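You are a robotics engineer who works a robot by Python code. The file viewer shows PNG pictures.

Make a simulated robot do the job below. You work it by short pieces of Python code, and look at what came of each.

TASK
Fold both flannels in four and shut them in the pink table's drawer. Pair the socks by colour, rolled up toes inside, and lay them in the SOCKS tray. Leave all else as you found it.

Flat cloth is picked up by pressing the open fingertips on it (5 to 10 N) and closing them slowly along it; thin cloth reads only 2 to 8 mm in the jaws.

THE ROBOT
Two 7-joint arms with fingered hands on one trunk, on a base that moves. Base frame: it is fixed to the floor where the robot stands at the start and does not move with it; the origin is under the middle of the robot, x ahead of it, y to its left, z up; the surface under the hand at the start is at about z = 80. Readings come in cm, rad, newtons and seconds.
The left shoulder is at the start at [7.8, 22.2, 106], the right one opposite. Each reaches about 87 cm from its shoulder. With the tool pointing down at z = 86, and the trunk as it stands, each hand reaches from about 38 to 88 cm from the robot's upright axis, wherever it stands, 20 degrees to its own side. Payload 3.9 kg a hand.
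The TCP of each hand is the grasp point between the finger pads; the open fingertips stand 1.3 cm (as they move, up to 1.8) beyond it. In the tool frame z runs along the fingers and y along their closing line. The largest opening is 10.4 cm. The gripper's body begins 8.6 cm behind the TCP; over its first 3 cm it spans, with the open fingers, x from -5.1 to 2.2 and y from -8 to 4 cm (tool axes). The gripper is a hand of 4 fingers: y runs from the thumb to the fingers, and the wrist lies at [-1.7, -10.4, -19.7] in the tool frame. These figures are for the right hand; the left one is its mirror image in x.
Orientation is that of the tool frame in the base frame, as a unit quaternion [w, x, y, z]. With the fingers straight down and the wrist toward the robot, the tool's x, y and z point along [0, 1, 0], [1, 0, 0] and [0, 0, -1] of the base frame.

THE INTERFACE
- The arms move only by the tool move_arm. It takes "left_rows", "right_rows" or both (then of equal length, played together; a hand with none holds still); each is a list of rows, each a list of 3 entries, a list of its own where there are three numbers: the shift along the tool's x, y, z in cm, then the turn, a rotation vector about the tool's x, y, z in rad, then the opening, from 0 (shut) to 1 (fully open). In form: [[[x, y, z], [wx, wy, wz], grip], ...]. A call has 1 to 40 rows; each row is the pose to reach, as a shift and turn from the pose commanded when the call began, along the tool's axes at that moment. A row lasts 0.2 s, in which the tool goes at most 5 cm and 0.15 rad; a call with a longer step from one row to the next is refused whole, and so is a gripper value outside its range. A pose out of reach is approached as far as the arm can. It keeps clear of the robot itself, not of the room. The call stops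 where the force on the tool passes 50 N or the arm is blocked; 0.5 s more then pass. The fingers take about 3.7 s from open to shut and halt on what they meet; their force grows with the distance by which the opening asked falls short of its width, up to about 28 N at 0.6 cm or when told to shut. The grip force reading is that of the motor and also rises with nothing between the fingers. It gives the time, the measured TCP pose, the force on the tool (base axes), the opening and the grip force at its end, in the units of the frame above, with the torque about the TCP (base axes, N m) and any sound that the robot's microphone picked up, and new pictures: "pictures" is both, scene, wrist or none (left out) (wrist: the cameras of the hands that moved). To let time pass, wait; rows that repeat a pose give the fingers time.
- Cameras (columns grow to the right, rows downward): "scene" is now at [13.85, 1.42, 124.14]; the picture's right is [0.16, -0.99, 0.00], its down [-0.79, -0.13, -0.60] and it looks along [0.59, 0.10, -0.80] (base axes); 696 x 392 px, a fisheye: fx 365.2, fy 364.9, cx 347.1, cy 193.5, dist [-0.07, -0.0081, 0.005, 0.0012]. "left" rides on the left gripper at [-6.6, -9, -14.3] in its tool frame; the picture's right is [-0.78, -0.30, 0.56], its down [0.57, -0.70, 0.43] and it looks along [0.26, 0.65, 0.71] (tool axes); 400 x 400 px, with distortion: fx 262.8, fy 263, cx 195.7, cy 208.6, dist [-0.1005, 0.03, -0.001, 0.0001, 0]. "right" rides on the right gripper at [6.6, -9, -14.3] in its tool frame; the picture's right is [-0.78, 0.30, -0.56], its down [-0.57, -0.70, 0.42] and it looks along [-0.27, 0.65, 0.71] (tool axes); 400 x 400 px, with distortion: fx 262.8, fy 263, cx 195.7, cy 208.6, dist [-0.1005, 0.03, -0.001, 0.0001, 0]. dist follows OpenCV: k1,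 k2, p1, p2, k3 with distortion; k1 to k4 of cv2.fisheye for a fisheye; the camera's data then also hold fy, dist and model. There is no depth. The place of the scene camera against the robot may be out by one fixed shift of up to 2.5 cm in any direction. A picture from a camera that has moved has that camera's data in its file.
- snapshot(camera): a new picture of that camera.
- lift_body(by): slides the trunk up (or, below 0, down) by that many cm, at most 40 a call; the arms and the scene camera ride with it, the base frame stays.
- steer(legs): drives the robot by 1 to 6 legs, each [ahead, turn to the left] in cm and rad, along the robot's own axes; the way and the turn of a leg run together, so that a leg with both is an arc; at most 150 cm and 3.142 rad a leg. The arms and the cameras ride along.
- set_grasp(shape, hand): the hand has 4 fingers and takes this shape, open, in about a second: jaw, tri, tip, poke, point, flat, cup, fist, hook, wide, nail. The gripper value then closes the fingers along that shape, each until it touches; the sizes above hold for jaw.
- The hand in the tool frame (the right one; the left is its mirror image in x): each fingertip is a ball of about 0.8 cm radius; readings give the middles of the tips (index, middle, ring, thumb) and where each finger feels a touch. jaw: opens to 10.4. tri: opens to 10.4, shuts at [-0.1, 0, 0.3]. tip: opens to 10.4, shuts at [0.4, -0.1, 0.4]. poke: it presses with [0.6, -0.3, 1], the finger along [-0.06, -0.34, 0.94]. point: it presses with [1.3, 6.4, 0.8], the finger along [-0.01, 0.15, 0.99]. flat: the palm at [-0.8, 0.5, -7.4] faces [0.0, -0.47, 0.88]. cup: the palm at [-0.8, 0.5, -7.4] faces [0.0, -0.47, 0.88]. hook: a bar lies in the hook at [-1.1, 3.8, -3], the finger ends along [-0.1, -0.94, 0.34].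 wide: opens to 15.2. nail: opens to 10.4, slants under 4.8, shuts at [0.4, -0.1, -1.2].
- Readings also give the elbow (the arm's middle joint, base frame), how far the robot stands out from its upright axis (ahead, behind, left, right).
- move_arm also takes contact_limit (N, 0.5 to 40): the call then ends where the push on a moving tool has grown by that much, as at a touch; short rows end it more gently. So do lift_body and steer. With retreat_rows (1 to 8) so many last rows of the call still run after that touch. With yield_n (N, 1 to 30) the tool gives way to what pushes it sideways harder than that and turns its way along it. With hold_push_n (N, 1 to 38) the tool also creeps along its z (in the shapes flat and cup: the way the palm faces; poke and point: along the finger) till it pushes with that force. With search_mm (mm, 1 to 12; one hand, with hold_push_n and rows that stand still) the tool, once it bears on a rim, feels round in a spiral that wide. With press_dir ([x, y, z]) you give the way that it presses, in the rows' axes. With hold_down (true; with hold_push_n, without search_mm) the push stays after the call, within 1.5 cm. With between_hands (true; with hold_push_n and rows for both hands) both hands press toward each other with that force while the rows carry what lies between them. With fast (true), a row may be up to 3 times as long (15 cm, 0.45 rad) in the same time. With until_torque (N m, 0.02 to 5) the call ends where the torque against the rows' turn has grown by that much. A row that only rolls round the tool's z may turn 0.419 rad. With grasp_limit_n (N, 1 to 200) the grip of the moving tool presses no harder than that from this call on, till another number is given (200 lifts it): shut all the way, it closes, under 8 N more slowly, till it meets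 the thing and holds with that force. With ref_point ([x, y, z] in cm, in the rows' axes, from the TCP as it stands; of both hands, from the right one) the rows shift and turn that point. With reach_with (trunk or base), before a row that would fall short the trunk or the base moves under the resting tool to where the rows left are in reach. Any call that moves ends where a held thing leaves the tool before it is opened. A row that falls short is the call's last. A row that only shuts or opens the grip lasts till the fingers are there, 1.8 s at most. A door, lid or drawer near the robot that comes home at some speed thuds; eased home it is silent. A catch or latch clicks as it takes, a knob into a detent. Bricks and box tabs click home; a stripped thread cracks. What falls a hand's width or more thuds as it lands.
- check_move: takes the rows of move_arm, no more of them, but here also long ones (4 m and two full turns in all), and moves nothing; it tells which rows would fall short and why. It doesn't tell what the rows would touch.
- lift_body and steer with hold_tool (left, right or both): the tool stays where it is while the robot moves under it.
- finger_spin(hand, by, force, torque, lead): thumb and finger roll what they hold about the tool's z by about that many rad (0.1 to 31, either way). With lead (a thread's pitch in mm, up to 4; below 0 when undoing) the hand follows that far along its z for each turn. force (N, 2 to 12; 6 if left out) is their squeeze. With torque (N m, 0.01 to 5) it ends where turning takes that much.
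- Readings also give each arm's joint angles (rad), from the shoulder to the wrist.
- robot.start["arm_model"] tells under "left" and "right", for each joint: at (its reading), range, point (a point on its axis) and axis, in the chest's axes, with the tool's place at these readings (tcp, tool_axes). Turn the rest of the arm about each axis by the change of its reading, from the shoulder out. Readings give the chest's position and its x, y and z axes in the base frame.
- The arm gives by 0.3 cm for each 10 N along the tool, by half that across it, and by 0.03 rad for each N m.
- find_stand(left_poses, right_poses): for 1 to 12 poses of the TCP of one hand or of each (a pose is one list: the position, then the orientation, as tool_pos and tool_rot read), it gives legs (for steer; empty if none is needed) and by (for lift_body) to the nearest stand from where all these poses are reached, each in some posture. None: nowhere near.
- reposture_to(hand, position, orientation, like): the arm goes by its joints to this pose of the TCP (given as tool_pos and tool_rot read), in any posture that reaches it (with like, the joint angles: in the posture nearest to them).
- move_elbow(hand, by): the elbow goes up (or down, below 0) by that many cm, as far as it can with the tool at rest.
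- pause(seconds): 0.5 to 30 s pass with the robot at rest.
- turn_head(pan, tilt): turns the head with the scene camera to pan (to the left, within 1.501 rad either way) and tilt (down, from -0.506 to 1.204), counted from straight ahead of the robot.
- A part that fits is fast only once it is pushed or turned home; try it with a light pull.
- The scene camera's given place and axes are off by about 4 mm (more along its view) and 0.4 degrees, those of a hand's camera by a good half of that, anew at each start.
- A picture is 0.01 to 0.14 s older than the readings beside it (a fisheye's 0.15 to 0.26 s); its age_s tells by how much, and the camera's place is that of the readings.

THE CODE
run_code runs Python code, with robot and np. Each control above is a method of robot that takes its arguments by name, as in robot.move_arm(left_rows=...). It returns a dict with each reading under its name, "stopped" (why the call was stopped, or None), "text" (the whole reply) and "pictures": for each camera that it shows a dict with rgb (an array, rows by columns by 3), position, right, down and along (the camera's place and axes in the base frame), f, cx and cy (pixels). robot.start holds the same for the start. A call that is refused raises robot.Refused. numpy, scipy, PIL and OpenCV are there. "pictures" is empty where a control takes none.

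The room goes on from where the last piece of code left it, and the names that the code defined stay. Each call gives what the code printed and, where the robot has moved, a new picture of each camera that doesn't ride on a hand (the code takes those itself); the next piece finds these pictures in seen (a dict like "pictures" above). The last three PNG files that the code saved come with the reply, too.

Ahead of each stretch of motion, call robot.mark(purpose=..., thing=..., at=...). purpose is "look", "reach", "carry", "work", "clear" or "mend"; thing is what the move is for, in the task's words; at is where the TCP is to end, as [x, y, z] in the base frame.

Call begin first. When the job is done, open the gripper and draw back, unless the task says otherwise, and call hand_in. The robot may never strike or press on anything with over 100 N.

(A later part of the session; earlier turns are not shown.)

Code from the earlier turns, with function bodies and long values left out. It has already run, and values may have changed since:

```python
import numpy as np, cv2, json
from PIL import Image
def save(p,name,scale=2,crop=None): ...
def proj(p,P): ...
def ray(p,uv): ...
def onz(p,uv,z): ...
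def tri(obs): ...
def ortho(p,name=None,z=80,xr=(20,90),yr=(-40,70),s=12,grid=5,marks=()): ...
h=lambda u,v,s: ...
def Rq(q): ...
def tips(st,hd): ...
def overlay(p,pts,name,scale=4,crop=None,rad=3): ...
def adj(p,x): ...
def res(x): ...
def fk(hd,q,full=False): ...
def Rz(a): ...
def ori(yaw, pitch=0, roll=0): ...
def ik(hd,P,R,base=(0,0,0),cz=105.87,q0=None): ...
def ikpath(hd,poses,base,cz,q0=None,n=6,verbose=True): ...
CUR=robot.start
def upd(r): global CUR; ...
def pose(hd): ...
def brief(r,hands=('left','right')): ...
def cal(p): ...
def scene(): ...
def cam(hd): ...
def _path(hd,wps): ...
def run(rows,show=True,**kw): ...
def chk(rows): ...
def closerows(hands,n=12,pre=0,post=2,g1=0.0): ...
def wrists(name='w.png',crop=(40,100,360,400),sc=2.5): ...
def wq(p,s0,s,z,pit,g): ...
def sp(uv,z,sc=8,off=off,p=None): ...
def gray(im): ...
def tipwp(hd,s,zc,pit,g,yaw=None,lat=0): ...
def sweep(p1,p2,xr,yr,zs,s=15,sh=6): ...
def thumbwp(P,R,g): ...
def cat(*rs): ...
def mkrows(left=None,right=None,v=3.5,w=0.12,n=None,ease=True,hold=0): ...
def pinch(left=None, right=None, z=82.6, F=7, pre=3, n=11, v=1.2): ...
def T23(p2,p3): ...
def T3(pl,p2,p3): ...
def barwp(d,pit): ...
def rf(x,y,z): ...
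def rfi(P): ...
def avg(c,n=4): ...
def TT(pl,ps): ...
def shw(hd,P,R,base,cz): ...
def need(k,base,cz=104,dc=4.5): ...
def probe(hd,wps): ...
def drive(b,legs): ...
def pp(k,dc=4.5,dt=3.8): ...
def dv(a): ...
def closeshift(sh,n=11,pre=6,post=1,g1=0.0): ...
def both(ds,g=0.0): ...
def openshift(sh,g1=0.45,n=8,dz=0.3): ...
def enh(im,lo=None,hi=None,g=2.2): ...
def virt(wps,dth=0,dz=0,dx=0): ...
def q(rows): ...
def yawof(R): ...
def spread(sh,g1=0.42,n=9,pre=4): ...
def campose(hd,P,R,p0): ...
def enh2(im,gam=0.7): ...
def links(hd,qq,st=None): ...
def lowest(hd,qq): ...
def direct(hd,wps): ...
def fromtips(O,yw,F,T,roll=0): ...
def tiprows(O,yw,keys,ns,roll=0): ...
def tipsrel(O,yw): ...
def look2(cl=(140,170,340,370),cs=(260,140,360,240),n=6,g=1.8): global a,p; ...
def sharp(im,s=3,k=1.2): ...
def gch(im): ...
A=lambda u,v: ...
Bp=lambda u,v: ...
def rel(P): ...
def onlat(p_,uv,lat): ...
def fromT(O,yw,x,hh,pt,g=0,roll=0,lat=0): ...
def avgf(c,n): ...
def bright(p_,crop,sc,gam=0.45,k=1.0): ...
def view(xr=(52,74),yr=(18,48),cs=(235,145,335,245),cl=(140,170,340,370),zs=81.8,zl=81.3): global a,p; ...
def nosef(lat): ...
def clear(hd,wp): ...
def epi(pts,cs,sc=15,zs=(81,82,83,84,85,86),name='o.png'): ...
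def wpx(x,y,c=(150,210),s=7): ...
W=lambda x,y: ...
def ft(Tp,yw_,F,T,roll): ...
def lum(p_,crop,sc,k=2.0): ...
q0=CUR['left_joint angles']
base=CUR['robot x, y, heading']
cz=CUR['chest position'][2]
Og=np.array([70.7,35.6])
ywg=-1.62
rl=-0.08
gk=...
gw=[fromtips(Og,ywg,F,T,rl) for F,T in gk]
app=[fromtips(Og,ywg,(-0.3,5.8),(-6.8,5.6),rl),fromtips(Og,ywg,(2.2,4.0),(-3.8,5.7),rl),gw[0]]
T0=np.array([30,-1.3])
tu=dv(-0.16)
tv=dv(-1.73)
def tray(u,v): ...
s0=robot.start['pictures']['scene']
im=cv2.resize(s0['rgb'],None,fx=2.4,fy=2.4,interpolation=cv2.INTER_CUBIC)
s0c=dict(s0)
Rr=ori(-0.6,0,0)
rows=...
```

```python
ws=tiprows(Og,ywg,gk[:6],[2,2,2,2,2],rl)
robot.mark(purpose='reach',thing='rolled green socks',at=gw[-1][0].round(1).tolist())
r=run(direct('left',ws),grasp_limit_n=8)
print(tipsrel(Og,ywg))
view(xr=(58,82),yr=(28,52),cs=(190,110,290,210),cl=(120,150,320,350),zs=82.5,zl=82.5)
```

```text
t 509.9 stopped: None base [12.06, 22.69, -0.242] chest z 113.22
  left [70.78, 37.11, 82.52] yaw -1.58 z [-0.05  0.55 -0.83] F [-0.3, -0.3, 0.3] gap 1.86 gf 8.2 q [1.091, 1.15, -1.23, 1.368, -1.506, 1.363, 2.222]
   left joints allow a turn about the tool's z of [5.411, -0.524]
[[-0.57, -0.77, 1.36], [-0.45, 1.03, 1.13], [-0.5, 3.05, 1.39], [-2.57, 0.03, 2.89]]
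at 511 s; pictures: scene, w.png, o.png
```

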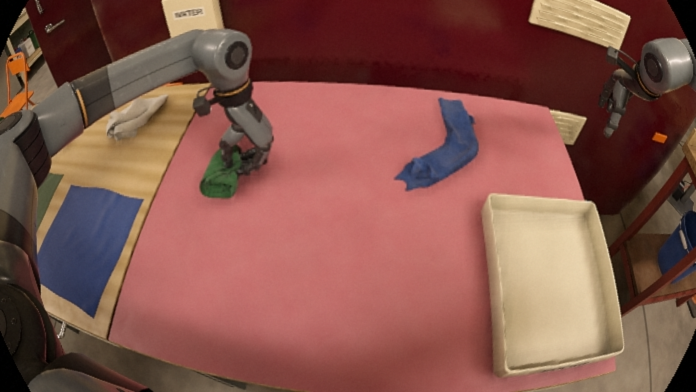

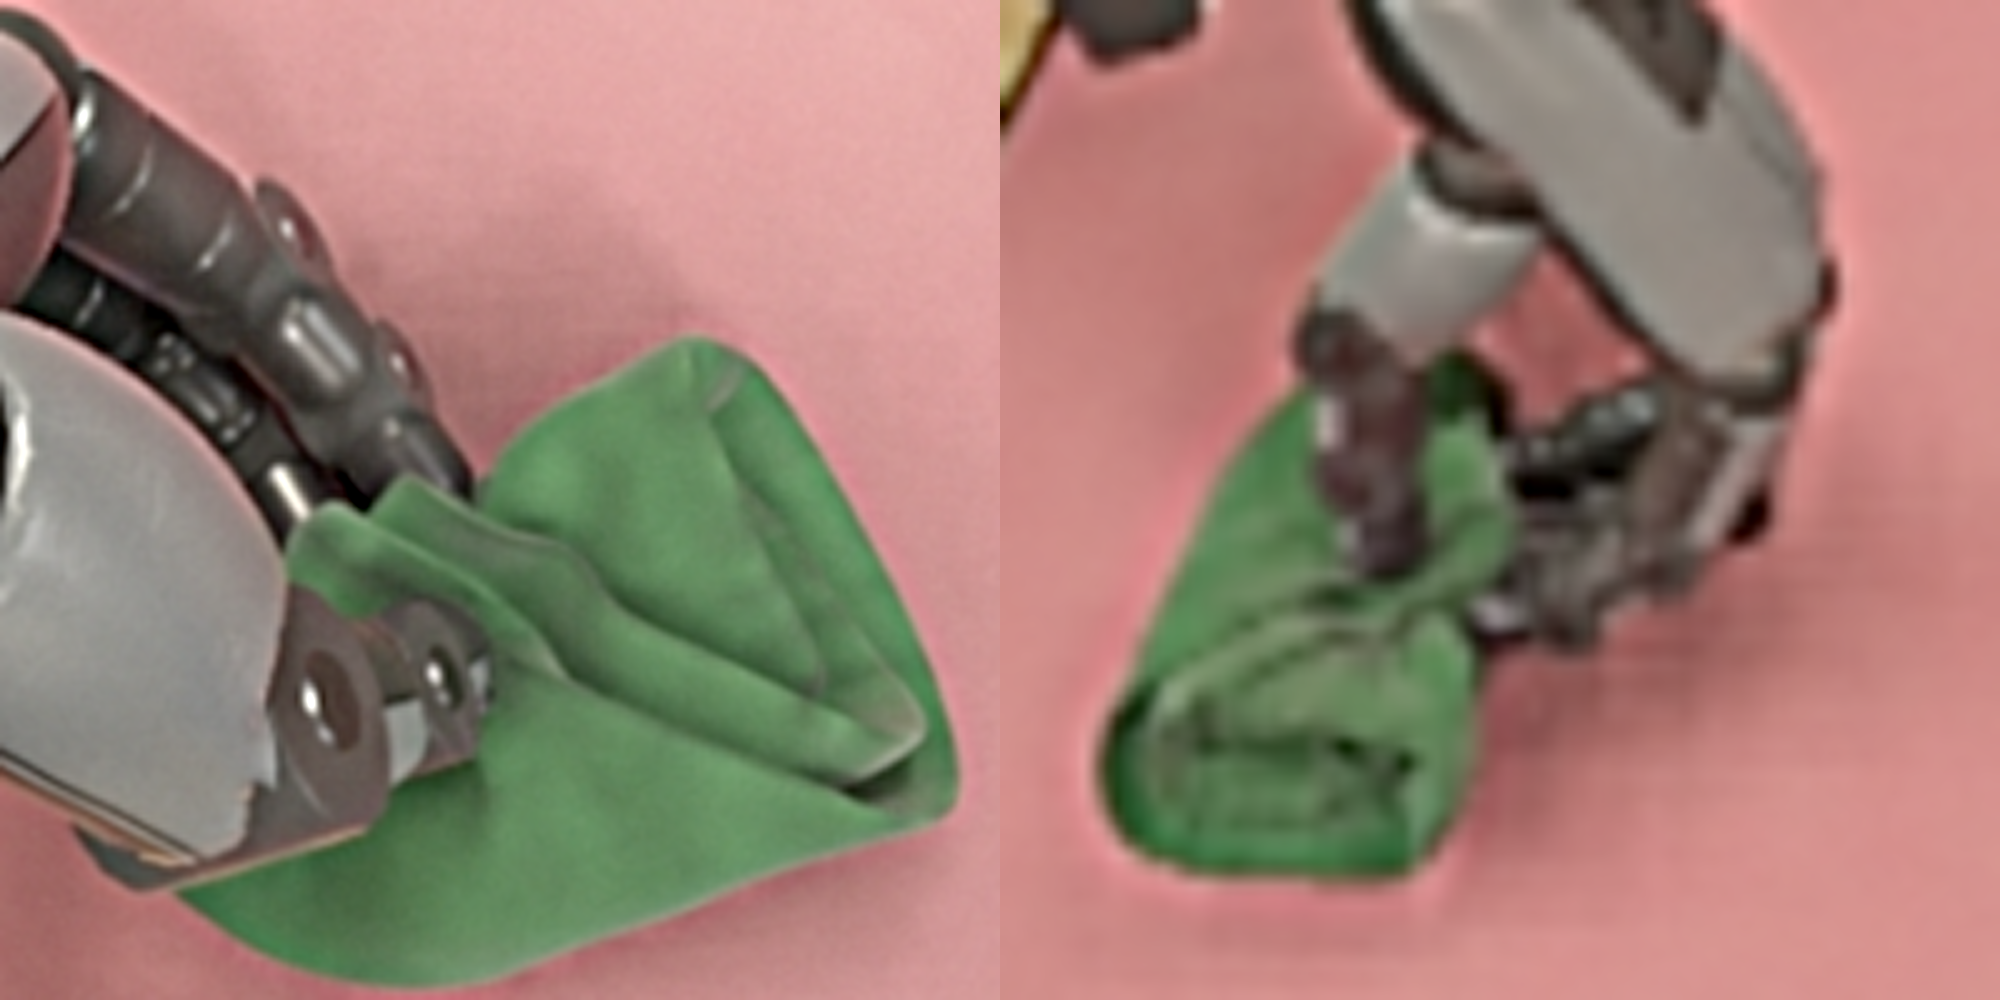

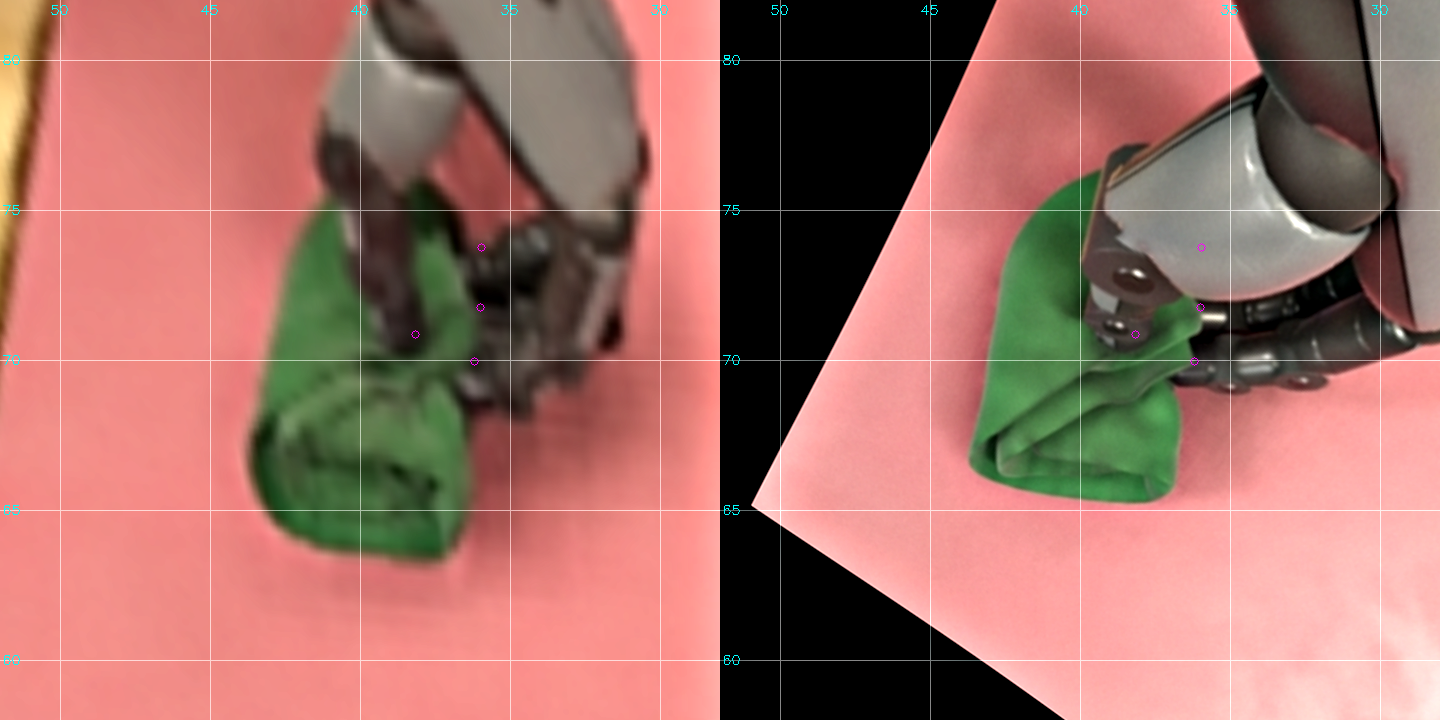

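```python
gk2=[((-0.5,1.1),(-3.1,2.9)),((-1.0,1.15),(-3.3,2.9)),((-1.5,1.4),(-3.45,3.1)),((-2.0,1.95),(-3.5,3.3))]
ws=tiprows(Og,ywg,gk2,[2,2,2],rl)
ws+= [(ws[-1][0],ws[-1][1],0.0)]*3
r=run(direct('left',ws),grasp_limit_n=8)
print(tipsrel(Og,ywg))
P,R=pose('left')
robot.mark(purpose='carry',thing='rolled green socks',at=[70.3,36.5,91])
r=run(mkrows(left=[(P+[0,0.3,3],ori(ywg,-0.68,rl),0),((70.3,36.5,91),ori(ywg,-0.6,rl),0)],v=1.2))
view(xr=(58,82),yr=(28,52),cs=(180,90,290,200),cl=(130,150,330,350),zs=88,zl=88)
```

```text
t 513.0 stopped: None base [12.06, 22.69, -0.242] chest z 113.22
  left [70.86, 38.1, 83.14] yaw -1.56 z [-0.05  0.67 -0.74] F [-0.4, 0.1, -0.6] gap 0.69 gf 8.0 q [1.154, 1.112, -1.281, 1.351, -1.595, 1.45, 2.292]
   left_mean force [-0.38, 0.09, -0.51]
   right_mean force [-0.06, -0.06, 0.07]
   left joints allow a turn about the tool's z of [1.571, -0.524]
[[-1.92, -0.75, 1.89], [-1.86, 1.11, 1.63], [-2.17, 2.97, 2.22], [-3.36, 0.02, 3.47]]
t 515.3 stopped: None base [12.06, 22.69, -0.242] chest z 113.22
  left [70.26, 36.53, 90.99] yaw -1.57 z [-0.05  0.57 -0.82] F [-0.3, 0.2, -0.7] gap 0.69 gf 8.2 q [1.203, 1.215, -1.18, 1.443, -1.466, 1.517, 2.285]
   left joints allow a turn about the tool's z of [1.745, -0.524]
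Traceback (most recent call last):
  File "code207", line 9, in <module>
    view(xr=(58,82),yr=(28,52),cs=(180,90,290,200),cl=(130,150,330,350),zs=88,zl=88)
    ~~~~^^^^^^^^^^^^^^^^^^^^^^^^^^^^^^^^^^^^^^^^^^^^^^^^^^^^^^^^^^^^^^^^^^^^^^^^^^^^
  File "code137", line 9, in view
    Image.fromarray(np.hstack([bright(a,cl,5,0.7),bright(p,cs,10,0.7)])).save('w.png')
                    ~~~~~~~~~^^^^^^^^^^^^^^^^^^^^^^^^^^^^^^^^^^^^^^^^^^
ValueError: all the input array dimensions except for the concatenation axis must match exactly, but along dimension 0, the array at index 0 has size 1000 and the array at index 1 has size 1100
at 517 s; pictures: scene
```

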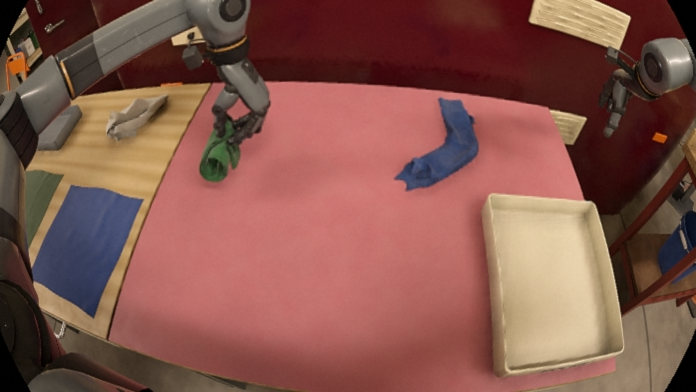

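```python
view(xr=(58,82),yr=(28,52),cs=(175,95,275,195),cl=(130,150,330,350),zs=88,zl=88)
```

```text
at 517 s; pictures: w.png, o.png
```

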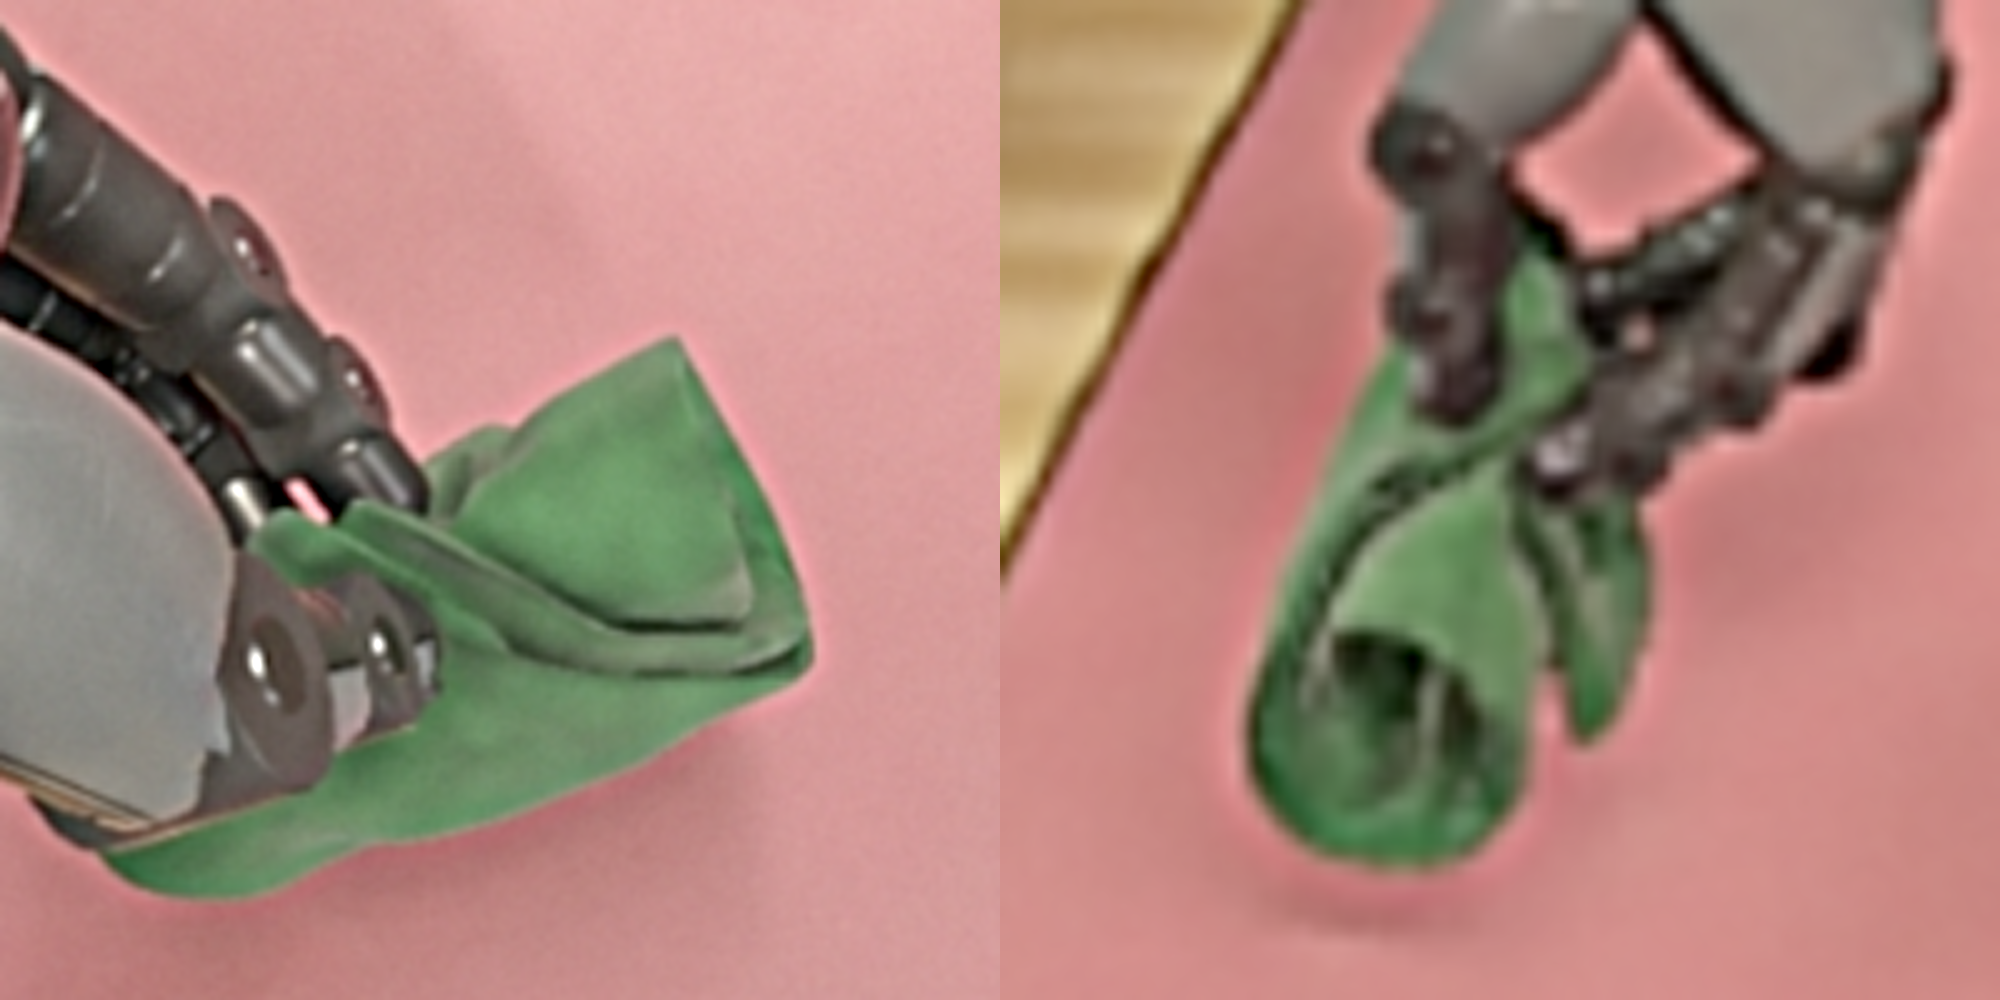

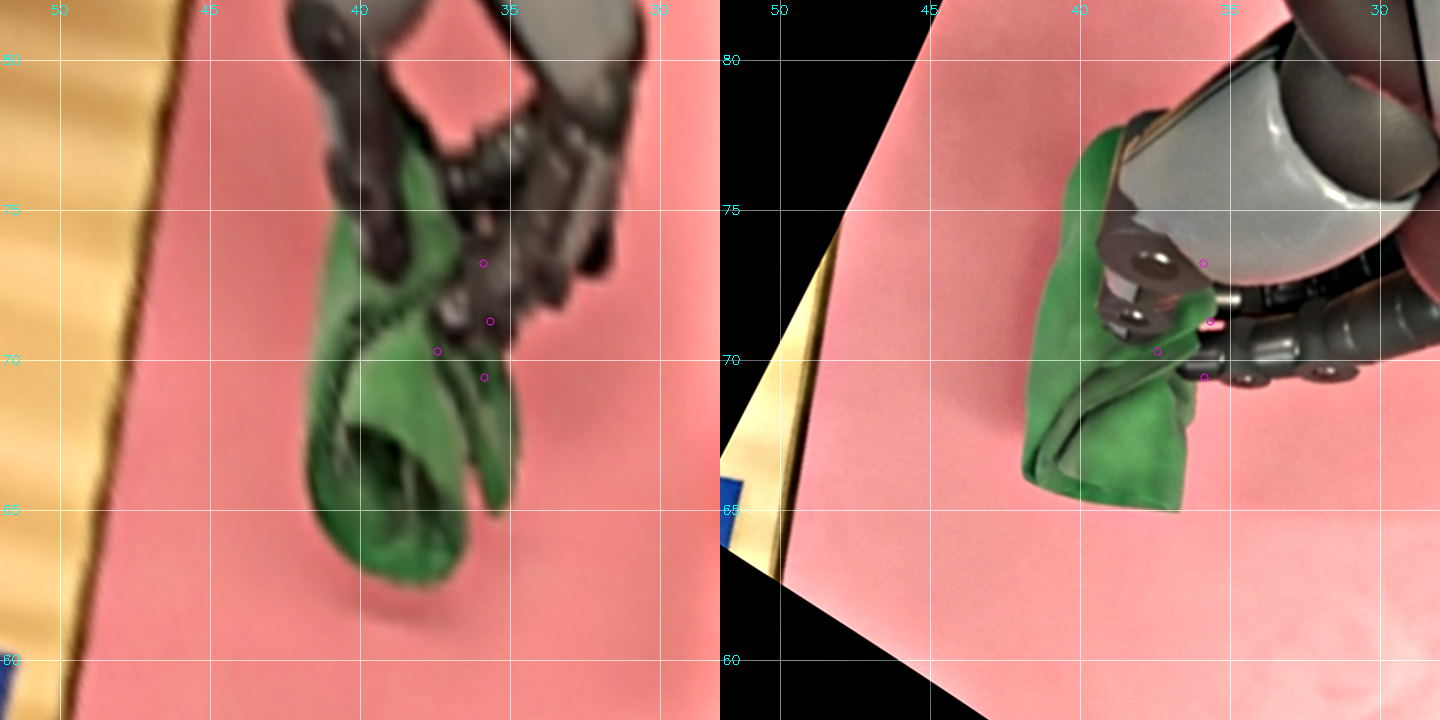

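```python
robot.mark(purpose='carry',thing='rolled green socks to the SOCKS tray',at=[49,-14.5,83.2])
r=upd(robot.steer(legs=[[0,-0.35]])); brief(r)
p=avgf('scene',6)
T0=np.array([30,-1.3])
mk=[tray(0,0),tray(27.8,0),tray(27.8,22),tray(0,22)]
im=ortho(p,None,z=85.7,xr=(20,66),yr=(-34,6),s=20,marks=mk)
im2=ortho(p,None,z=80.6,xr=(20,66),yr=(-34,6),s=20,marks=mk)
Image.fromarray(np.hstack([im,im2])).save('o.png')
```

```text
t 519.2 stopped: None base [12.26, 22.6, -0.596] chest z 113.25
  left [71.45, 15.73, 91.06] yaw -1.92 z [ 0.15  0.55 -0.82] F [-0.5, 0.0, -0.8] gap 0.69 gf 7.9 q [1.204, 1.211, -1.18, 1.442, -1.468, 1.517, 2.286]
  right [43.35, -45.87, 97.95] yaw -0.95 z [ 0.  0. -1.] F [-0.2, -0.1, -0.2] gap 7.44 gf 0.1 q [1.649, 1.531, -1.721, 1.457, -1.649, 0.904, -2.426]
at 520 s; pictures: scene, o.png
```

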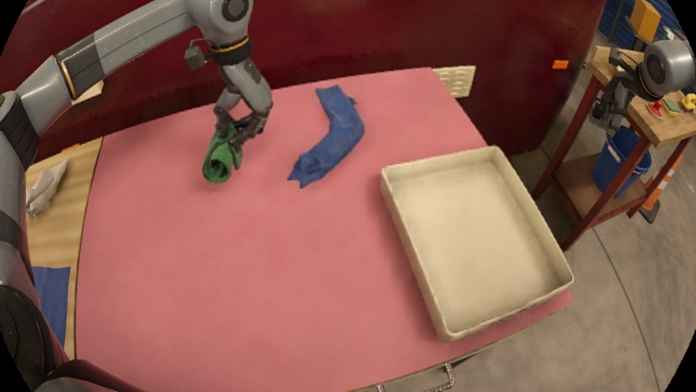

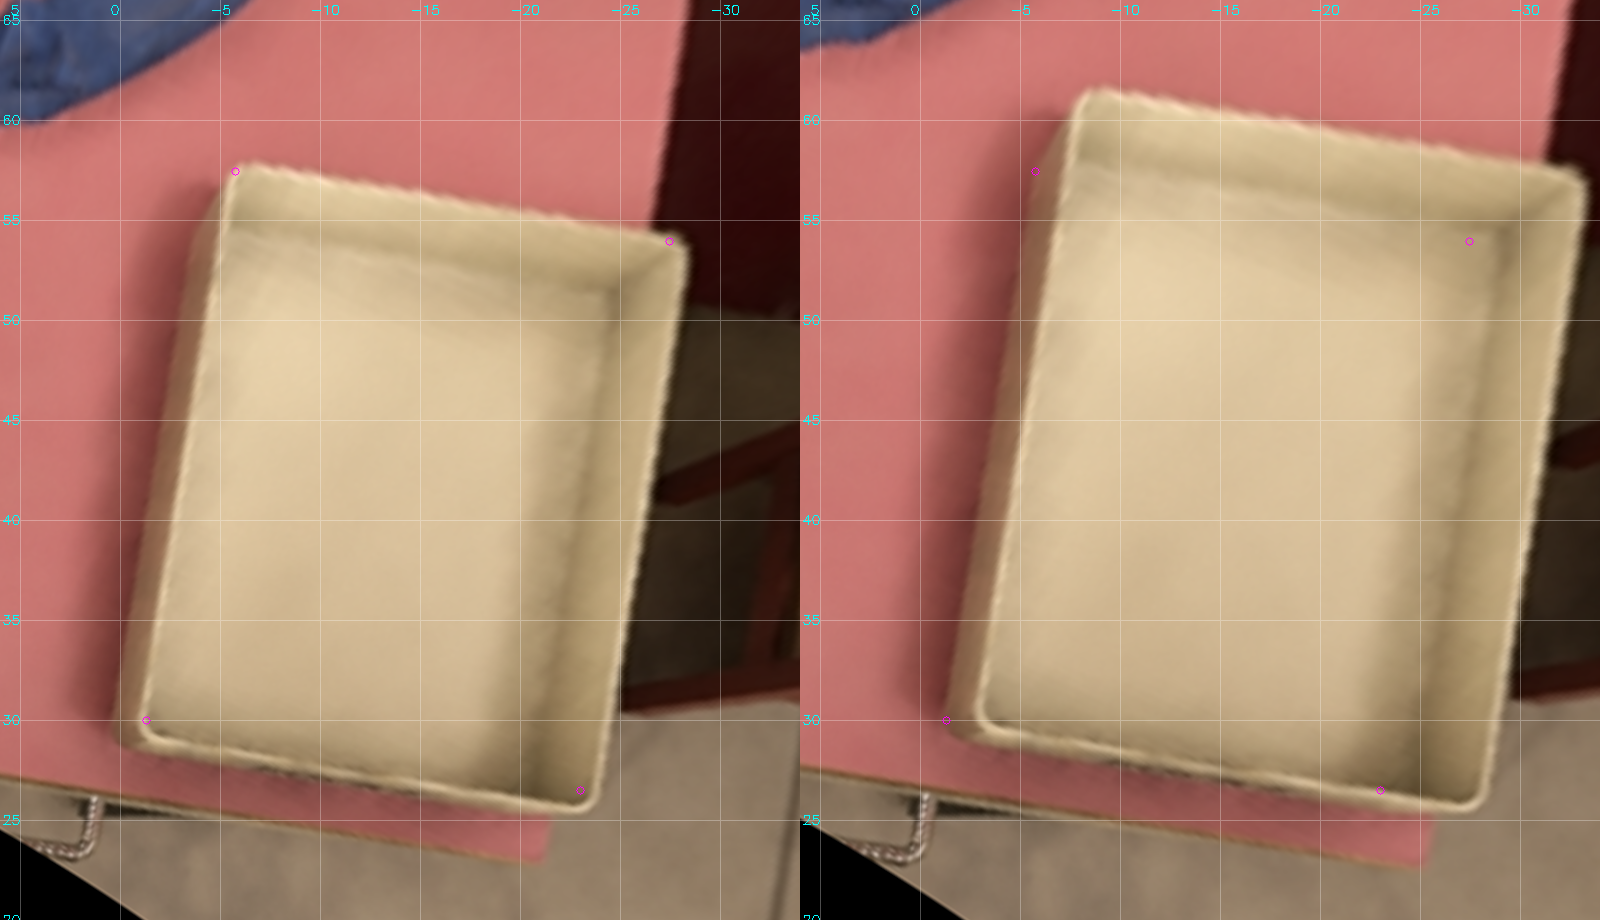

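```python
T0=np.array([29.8,-1.4]); yt=-1.73; U1=20.6
def tp(u,v,z): return np.array([*tray(u,v),z])
wp=[((64,5,95),ori(-1.85,-0.58,rl),0),(tp(U1+1.5,4.8,94.5),ori(yt,-0.6,rl),0),(tp(U1,5.8,91),ori(yt,-0.62,rl),0),(tp(U1,5.8,88),ori(yt,-0.64,rl),0)]
O1=tray(U1,13.2)
fin=[(tp(U1,7.5,85.8),ori(yt,-0.66,rl),0),(tp(U1,10.6,83.4),ori(yt,-0.7,rl),0),fromtips(O1,yt,(1.7,1.5),(-3.0,3.8),rl),(tp(U1,12,92),ori(yt,-0.4,rl),0.5)]
print(clear('left',wp+fin)); print(q(direct('left',wp+fin)))
rows=mkrows(left=wp,v=2.6); print(len(rows['left_rows']),q(rows))
```

```text
[64  5 95] [ 1.35  0.98 -1.18  1.43 -1.46  1.57  2.65] 0.0 0.0 margin 0.35 low 32.7 elbow z 115.5
[50.9 -9.7 94.5] [ 1.82  0.53 -1.73  1.21 -1.06  1.29  2.97] 0.02 0.0 margin 0.03 low 32.2 elbow z 123.3
[ 49.2 -10.4  91. ] [ 1.85  0.45 -1.86  1.19 -0.97  1.19  2.97] 0.01 0.0 margin 0.03 low 28.7 elbow z 123.2
[ 49.2 -10.4  88. ] [ 1.81  0.4  -1.89  1.16 -0.98  1.17  2.97] 0.0 0.0 margin 0.03 low 25.7 elbow z 121.6
[ 48.9 -12.1  85.8] [ 1.77  0.3  -1.9   1.03 -0.97  1.19  2.94] 0.01 0.0 margin 0.06 low 23.4 elbow z 119.4
[ 48.5 -15.1  83.4] [ 1.71  0.1  -1.93  0.73 -0.94  1.27  2.87] 0.0 0.0 margin 0.14 low 21.0 elbow z 115.6
[ 48.2 -17.2  83.2] [ 1.7   0.25 -1.86  0.96 -0.98  0.99  2.9 ] 0.0 0.0 margin 0.1 low 20.8 elbow z 116.9
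[ 48.2 -16.5  92. ] [ 1.82  0.41 -1.79  1.13 -0.96  1.04  2.94] 0.02 0.0 margin 0.06 low 29.4 elbow z 122.2
20.8
OK
21 OK
at 521 s; pictures: scene
```

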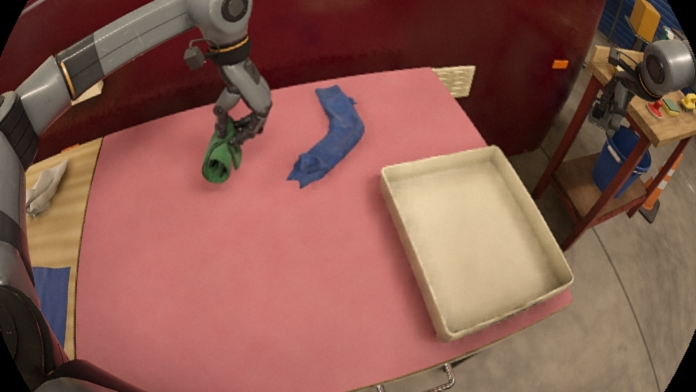

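```python
yt=-1.88
A=tray(21.2,6.4)
def at(s,z): return np.array([*(A+s*dv(yt)),z])
wp=[((64,5,95),ori(-1.92,-0.58,rl),0),(at(-1.2,94.5)+[1.3,0,0],ori(yt,-0.6,rl),0),(at(0,91),ori(yt,-0.62,rl),0),(at(0,88),ori(yt,-0.64,rl),0)]
rows=mkrows(left=wp,v=2.4); print(len(rows['left_rows']),q(rows))
r=run(rows)
a=avgf('left',10); p=avgf('scene',10)
u=proj(p,CUR['left_tool_pos']).astype(int); print(u)
Image.fromarray(np.hstack([bright(a,(110,130,360,380),4,0.7),bright(p,(u[0]-50,u[1]-35,u[0]+50,u[1]+65),10,0.7)])).save('w.png')
```

```text
23 OK
t 526.3 stopped: None base [12.26, 22.6, -0.598] chest z 113.25
  left [49.73, -11.04, 87.86] yaw -1.83 z [ 0.11  0.59 -0.8 ] F [-0.4, 0.3, -0.7] gap 0.69 gf 8.3 q [1.464, 0.347, -1.311, 1.061, -1.564, 1.496, 2.887]
   left joints allow a turn about the tool's z of [0.873, 0.0]
[436 184]
at 527 s; pictures: scene, w.png
```

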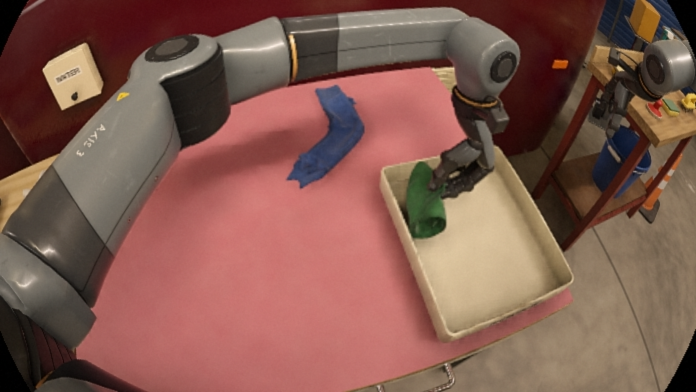

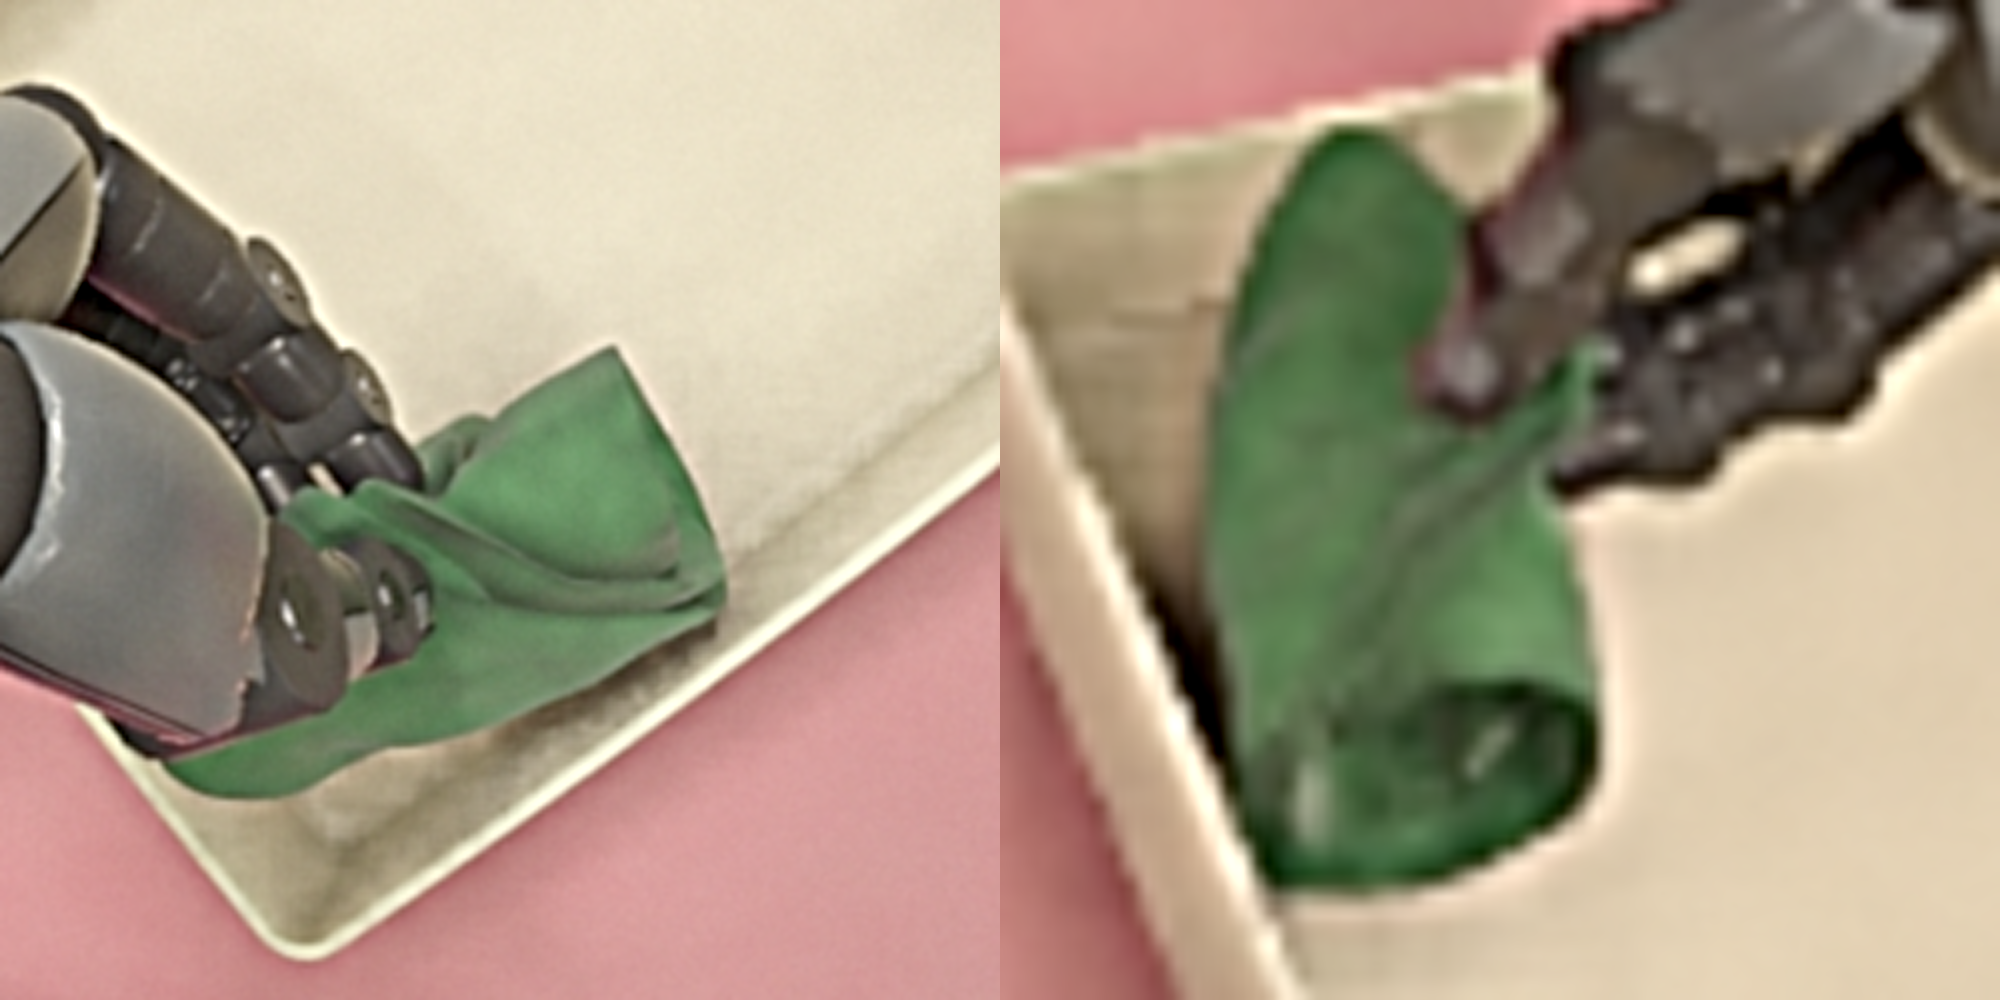

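```python
wp=[(at(0.5,86.8),ori(yt,-0.65,rl),0),(at(2.0,85.7),ori(yt,-0.67,rl),0),(at(3.6,84.5),ori(yt,-0.69,rl),0),(at(5.0,83.5),ori(yt,-0.7,rl),0)]
rows=mkrows(left=wp,v=0.8); print(len(rows['left_rows']),q(rows))
r=run(rows)
O1=A+7.55*dv(yt); print(tipsrel(O1,yt))
def shot(cl=(110,130,360,380),name='w.png',hd='left',off=(-50,-35)):
    global a,p
    a=avgf(hd,10); p=avgf('scene',10)
    u=proj(p,CUR[hd+'_tool_pos']).astype(int); x0=max(0,u[0]+off[0]); y0=max(0,u[1]+off[1])
    Image.fromarray(np.hstack([bright(a,cl,1000/(cl[3]-cl[1]),0.7)[:1000],bright(p,(x0,y0,x0+100,y0+100),10,0.7)])).save(name)
shot(off=(-55,-45))
```

```text
12 OK
t 529.3 stopped: None base [12.26, 22.6, -0.598] chest z 113.25
  left [48.15, -15.79, 83.5] yaw -1.83 z [ 0.12  0.64 -0.76] F [-0.1, 0.5, -0.4] gap 0.69 gf 7.9 q [1.492, 0.03, -1.361, 0.609, -1.578, 1.489, 2.758]
   left joints allow a turn about the tool's z of [0.175, -0.175]
[[-1.99, -0.84, 2.25], [-2.02, 1.0, 2.18], [-2.19, 2.95, 2.71], [-3.45, -0.18, 3.85]]
at 531 s; pictures: scene, w.png
```

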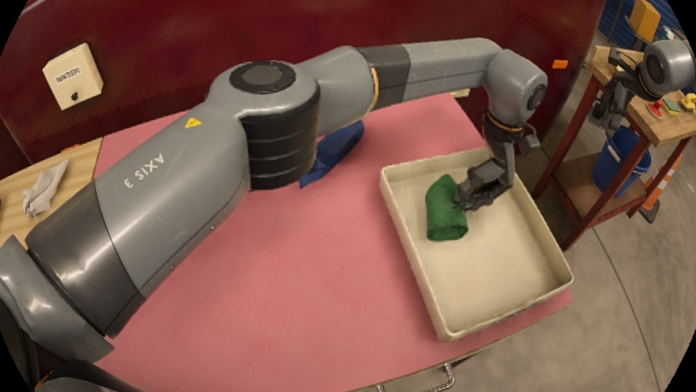

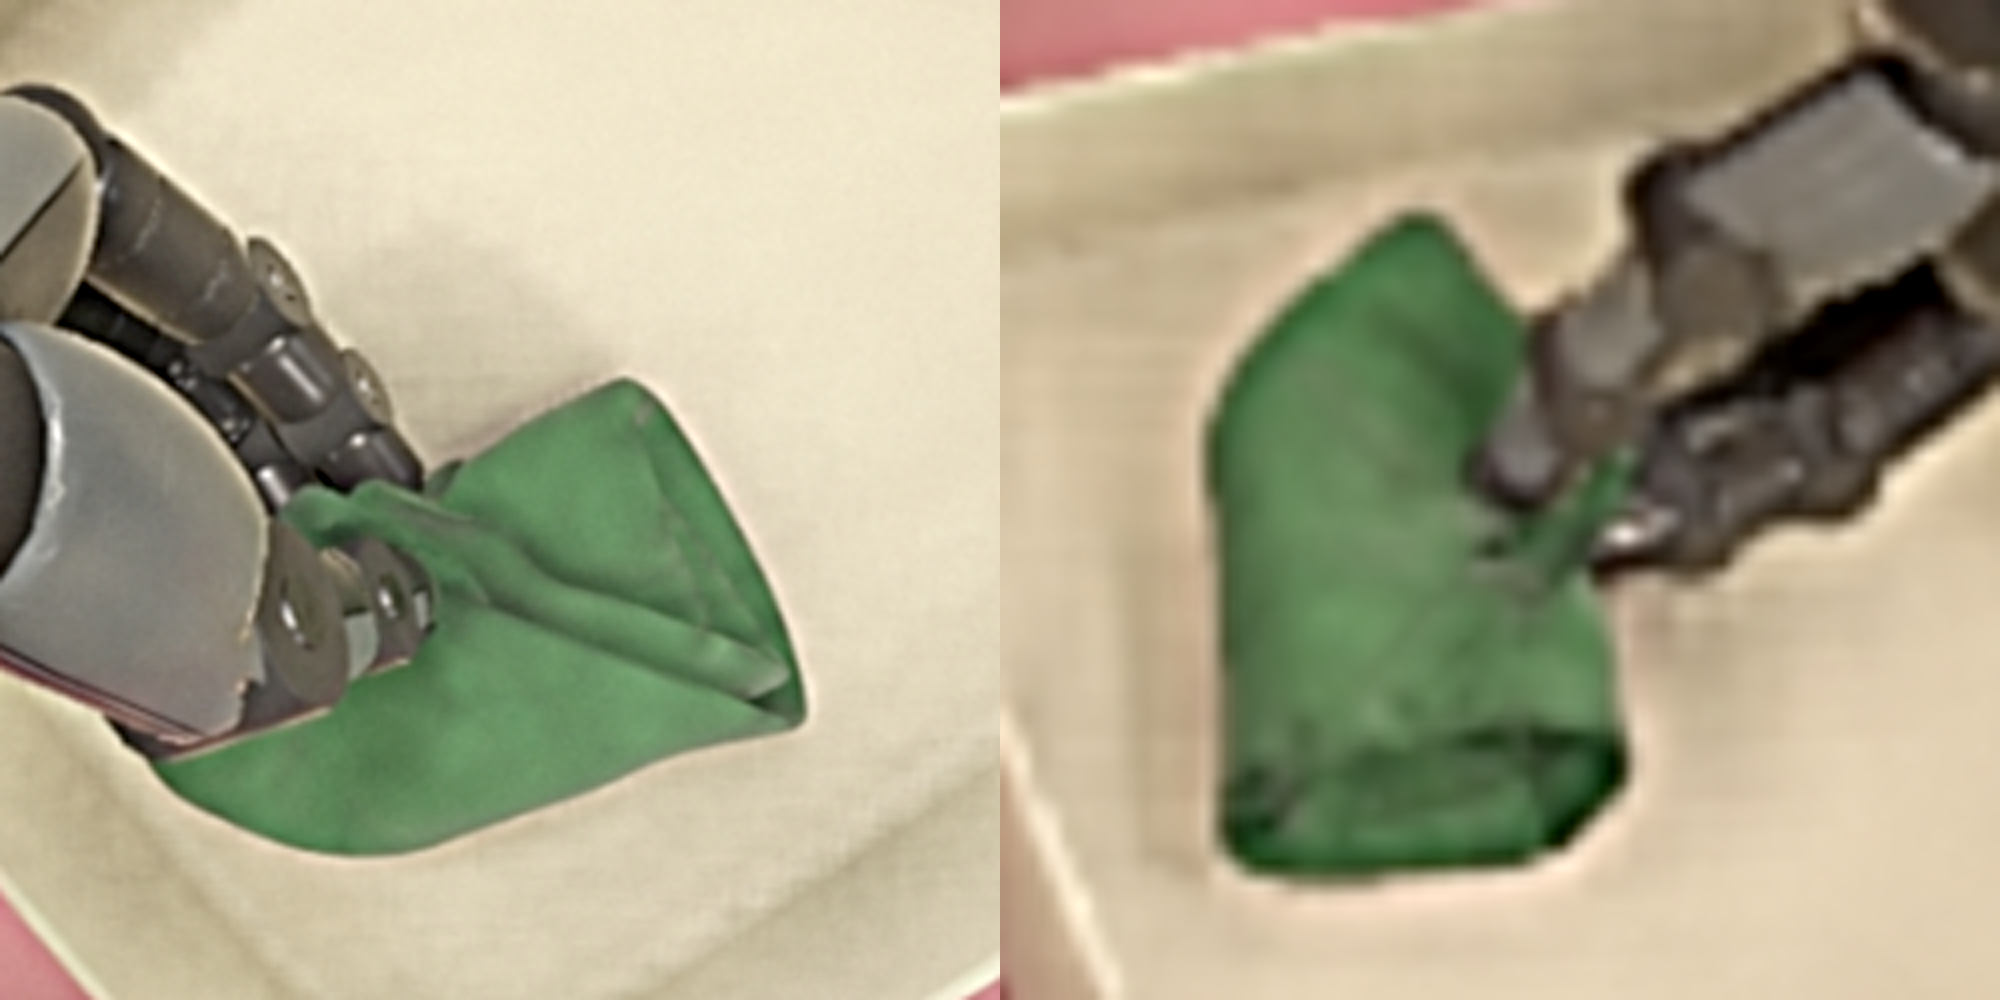

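```python
rk=[((-2.0,2.3),(-3.5,3.7)),((-1.5,1.8),(-3.45,3.35)),((-0.7,1.55),(-3.3,3.1)),((0.4,1.5),(-3.2,3.1)),((1.4,1.55),(-3.2,3.4)),((1.75,2.6),(-3.2,4.7)),((1.7,5.0),(-3.3,7.0))]
ws=tiprows(O1,yt,rk,[2,2,3,3,2,2],rl)
rows=direct('left',ws); print(q(rows))
robot.mark(purpose='clear',thing='rolled green socks in the tray',at=ws[-1][0].round(1).tolist())
r=run(rows)
print(tipsrel(O1,yt))
shot(off=(-65,-30),cl=(110,150,360,400))
```

```text
OK
t 537.0 stopped: None base [12.26, 22.6, -0.598] chest z 113.25
  left [47.6, -17.72, 86.55] yaw -1.85 z [ 0.03  0.38 -0.92] F [-0.4, 0.1, -0.4] gap 3.57 gf 0.0 q [1.417, 0.267, -1.255, 0.969, -1.552, 1.271, 2.826]
   left joints allow a turn about the tool's z of [0.698, 0.0]
[[1.72, -0.92, 5.1], [1.64, 1.06, 4.88], [1.7, 3.19, 4.96], [-3.2, 0.04, 7.1]]
at 537 s; pictures: scene, w.png
```

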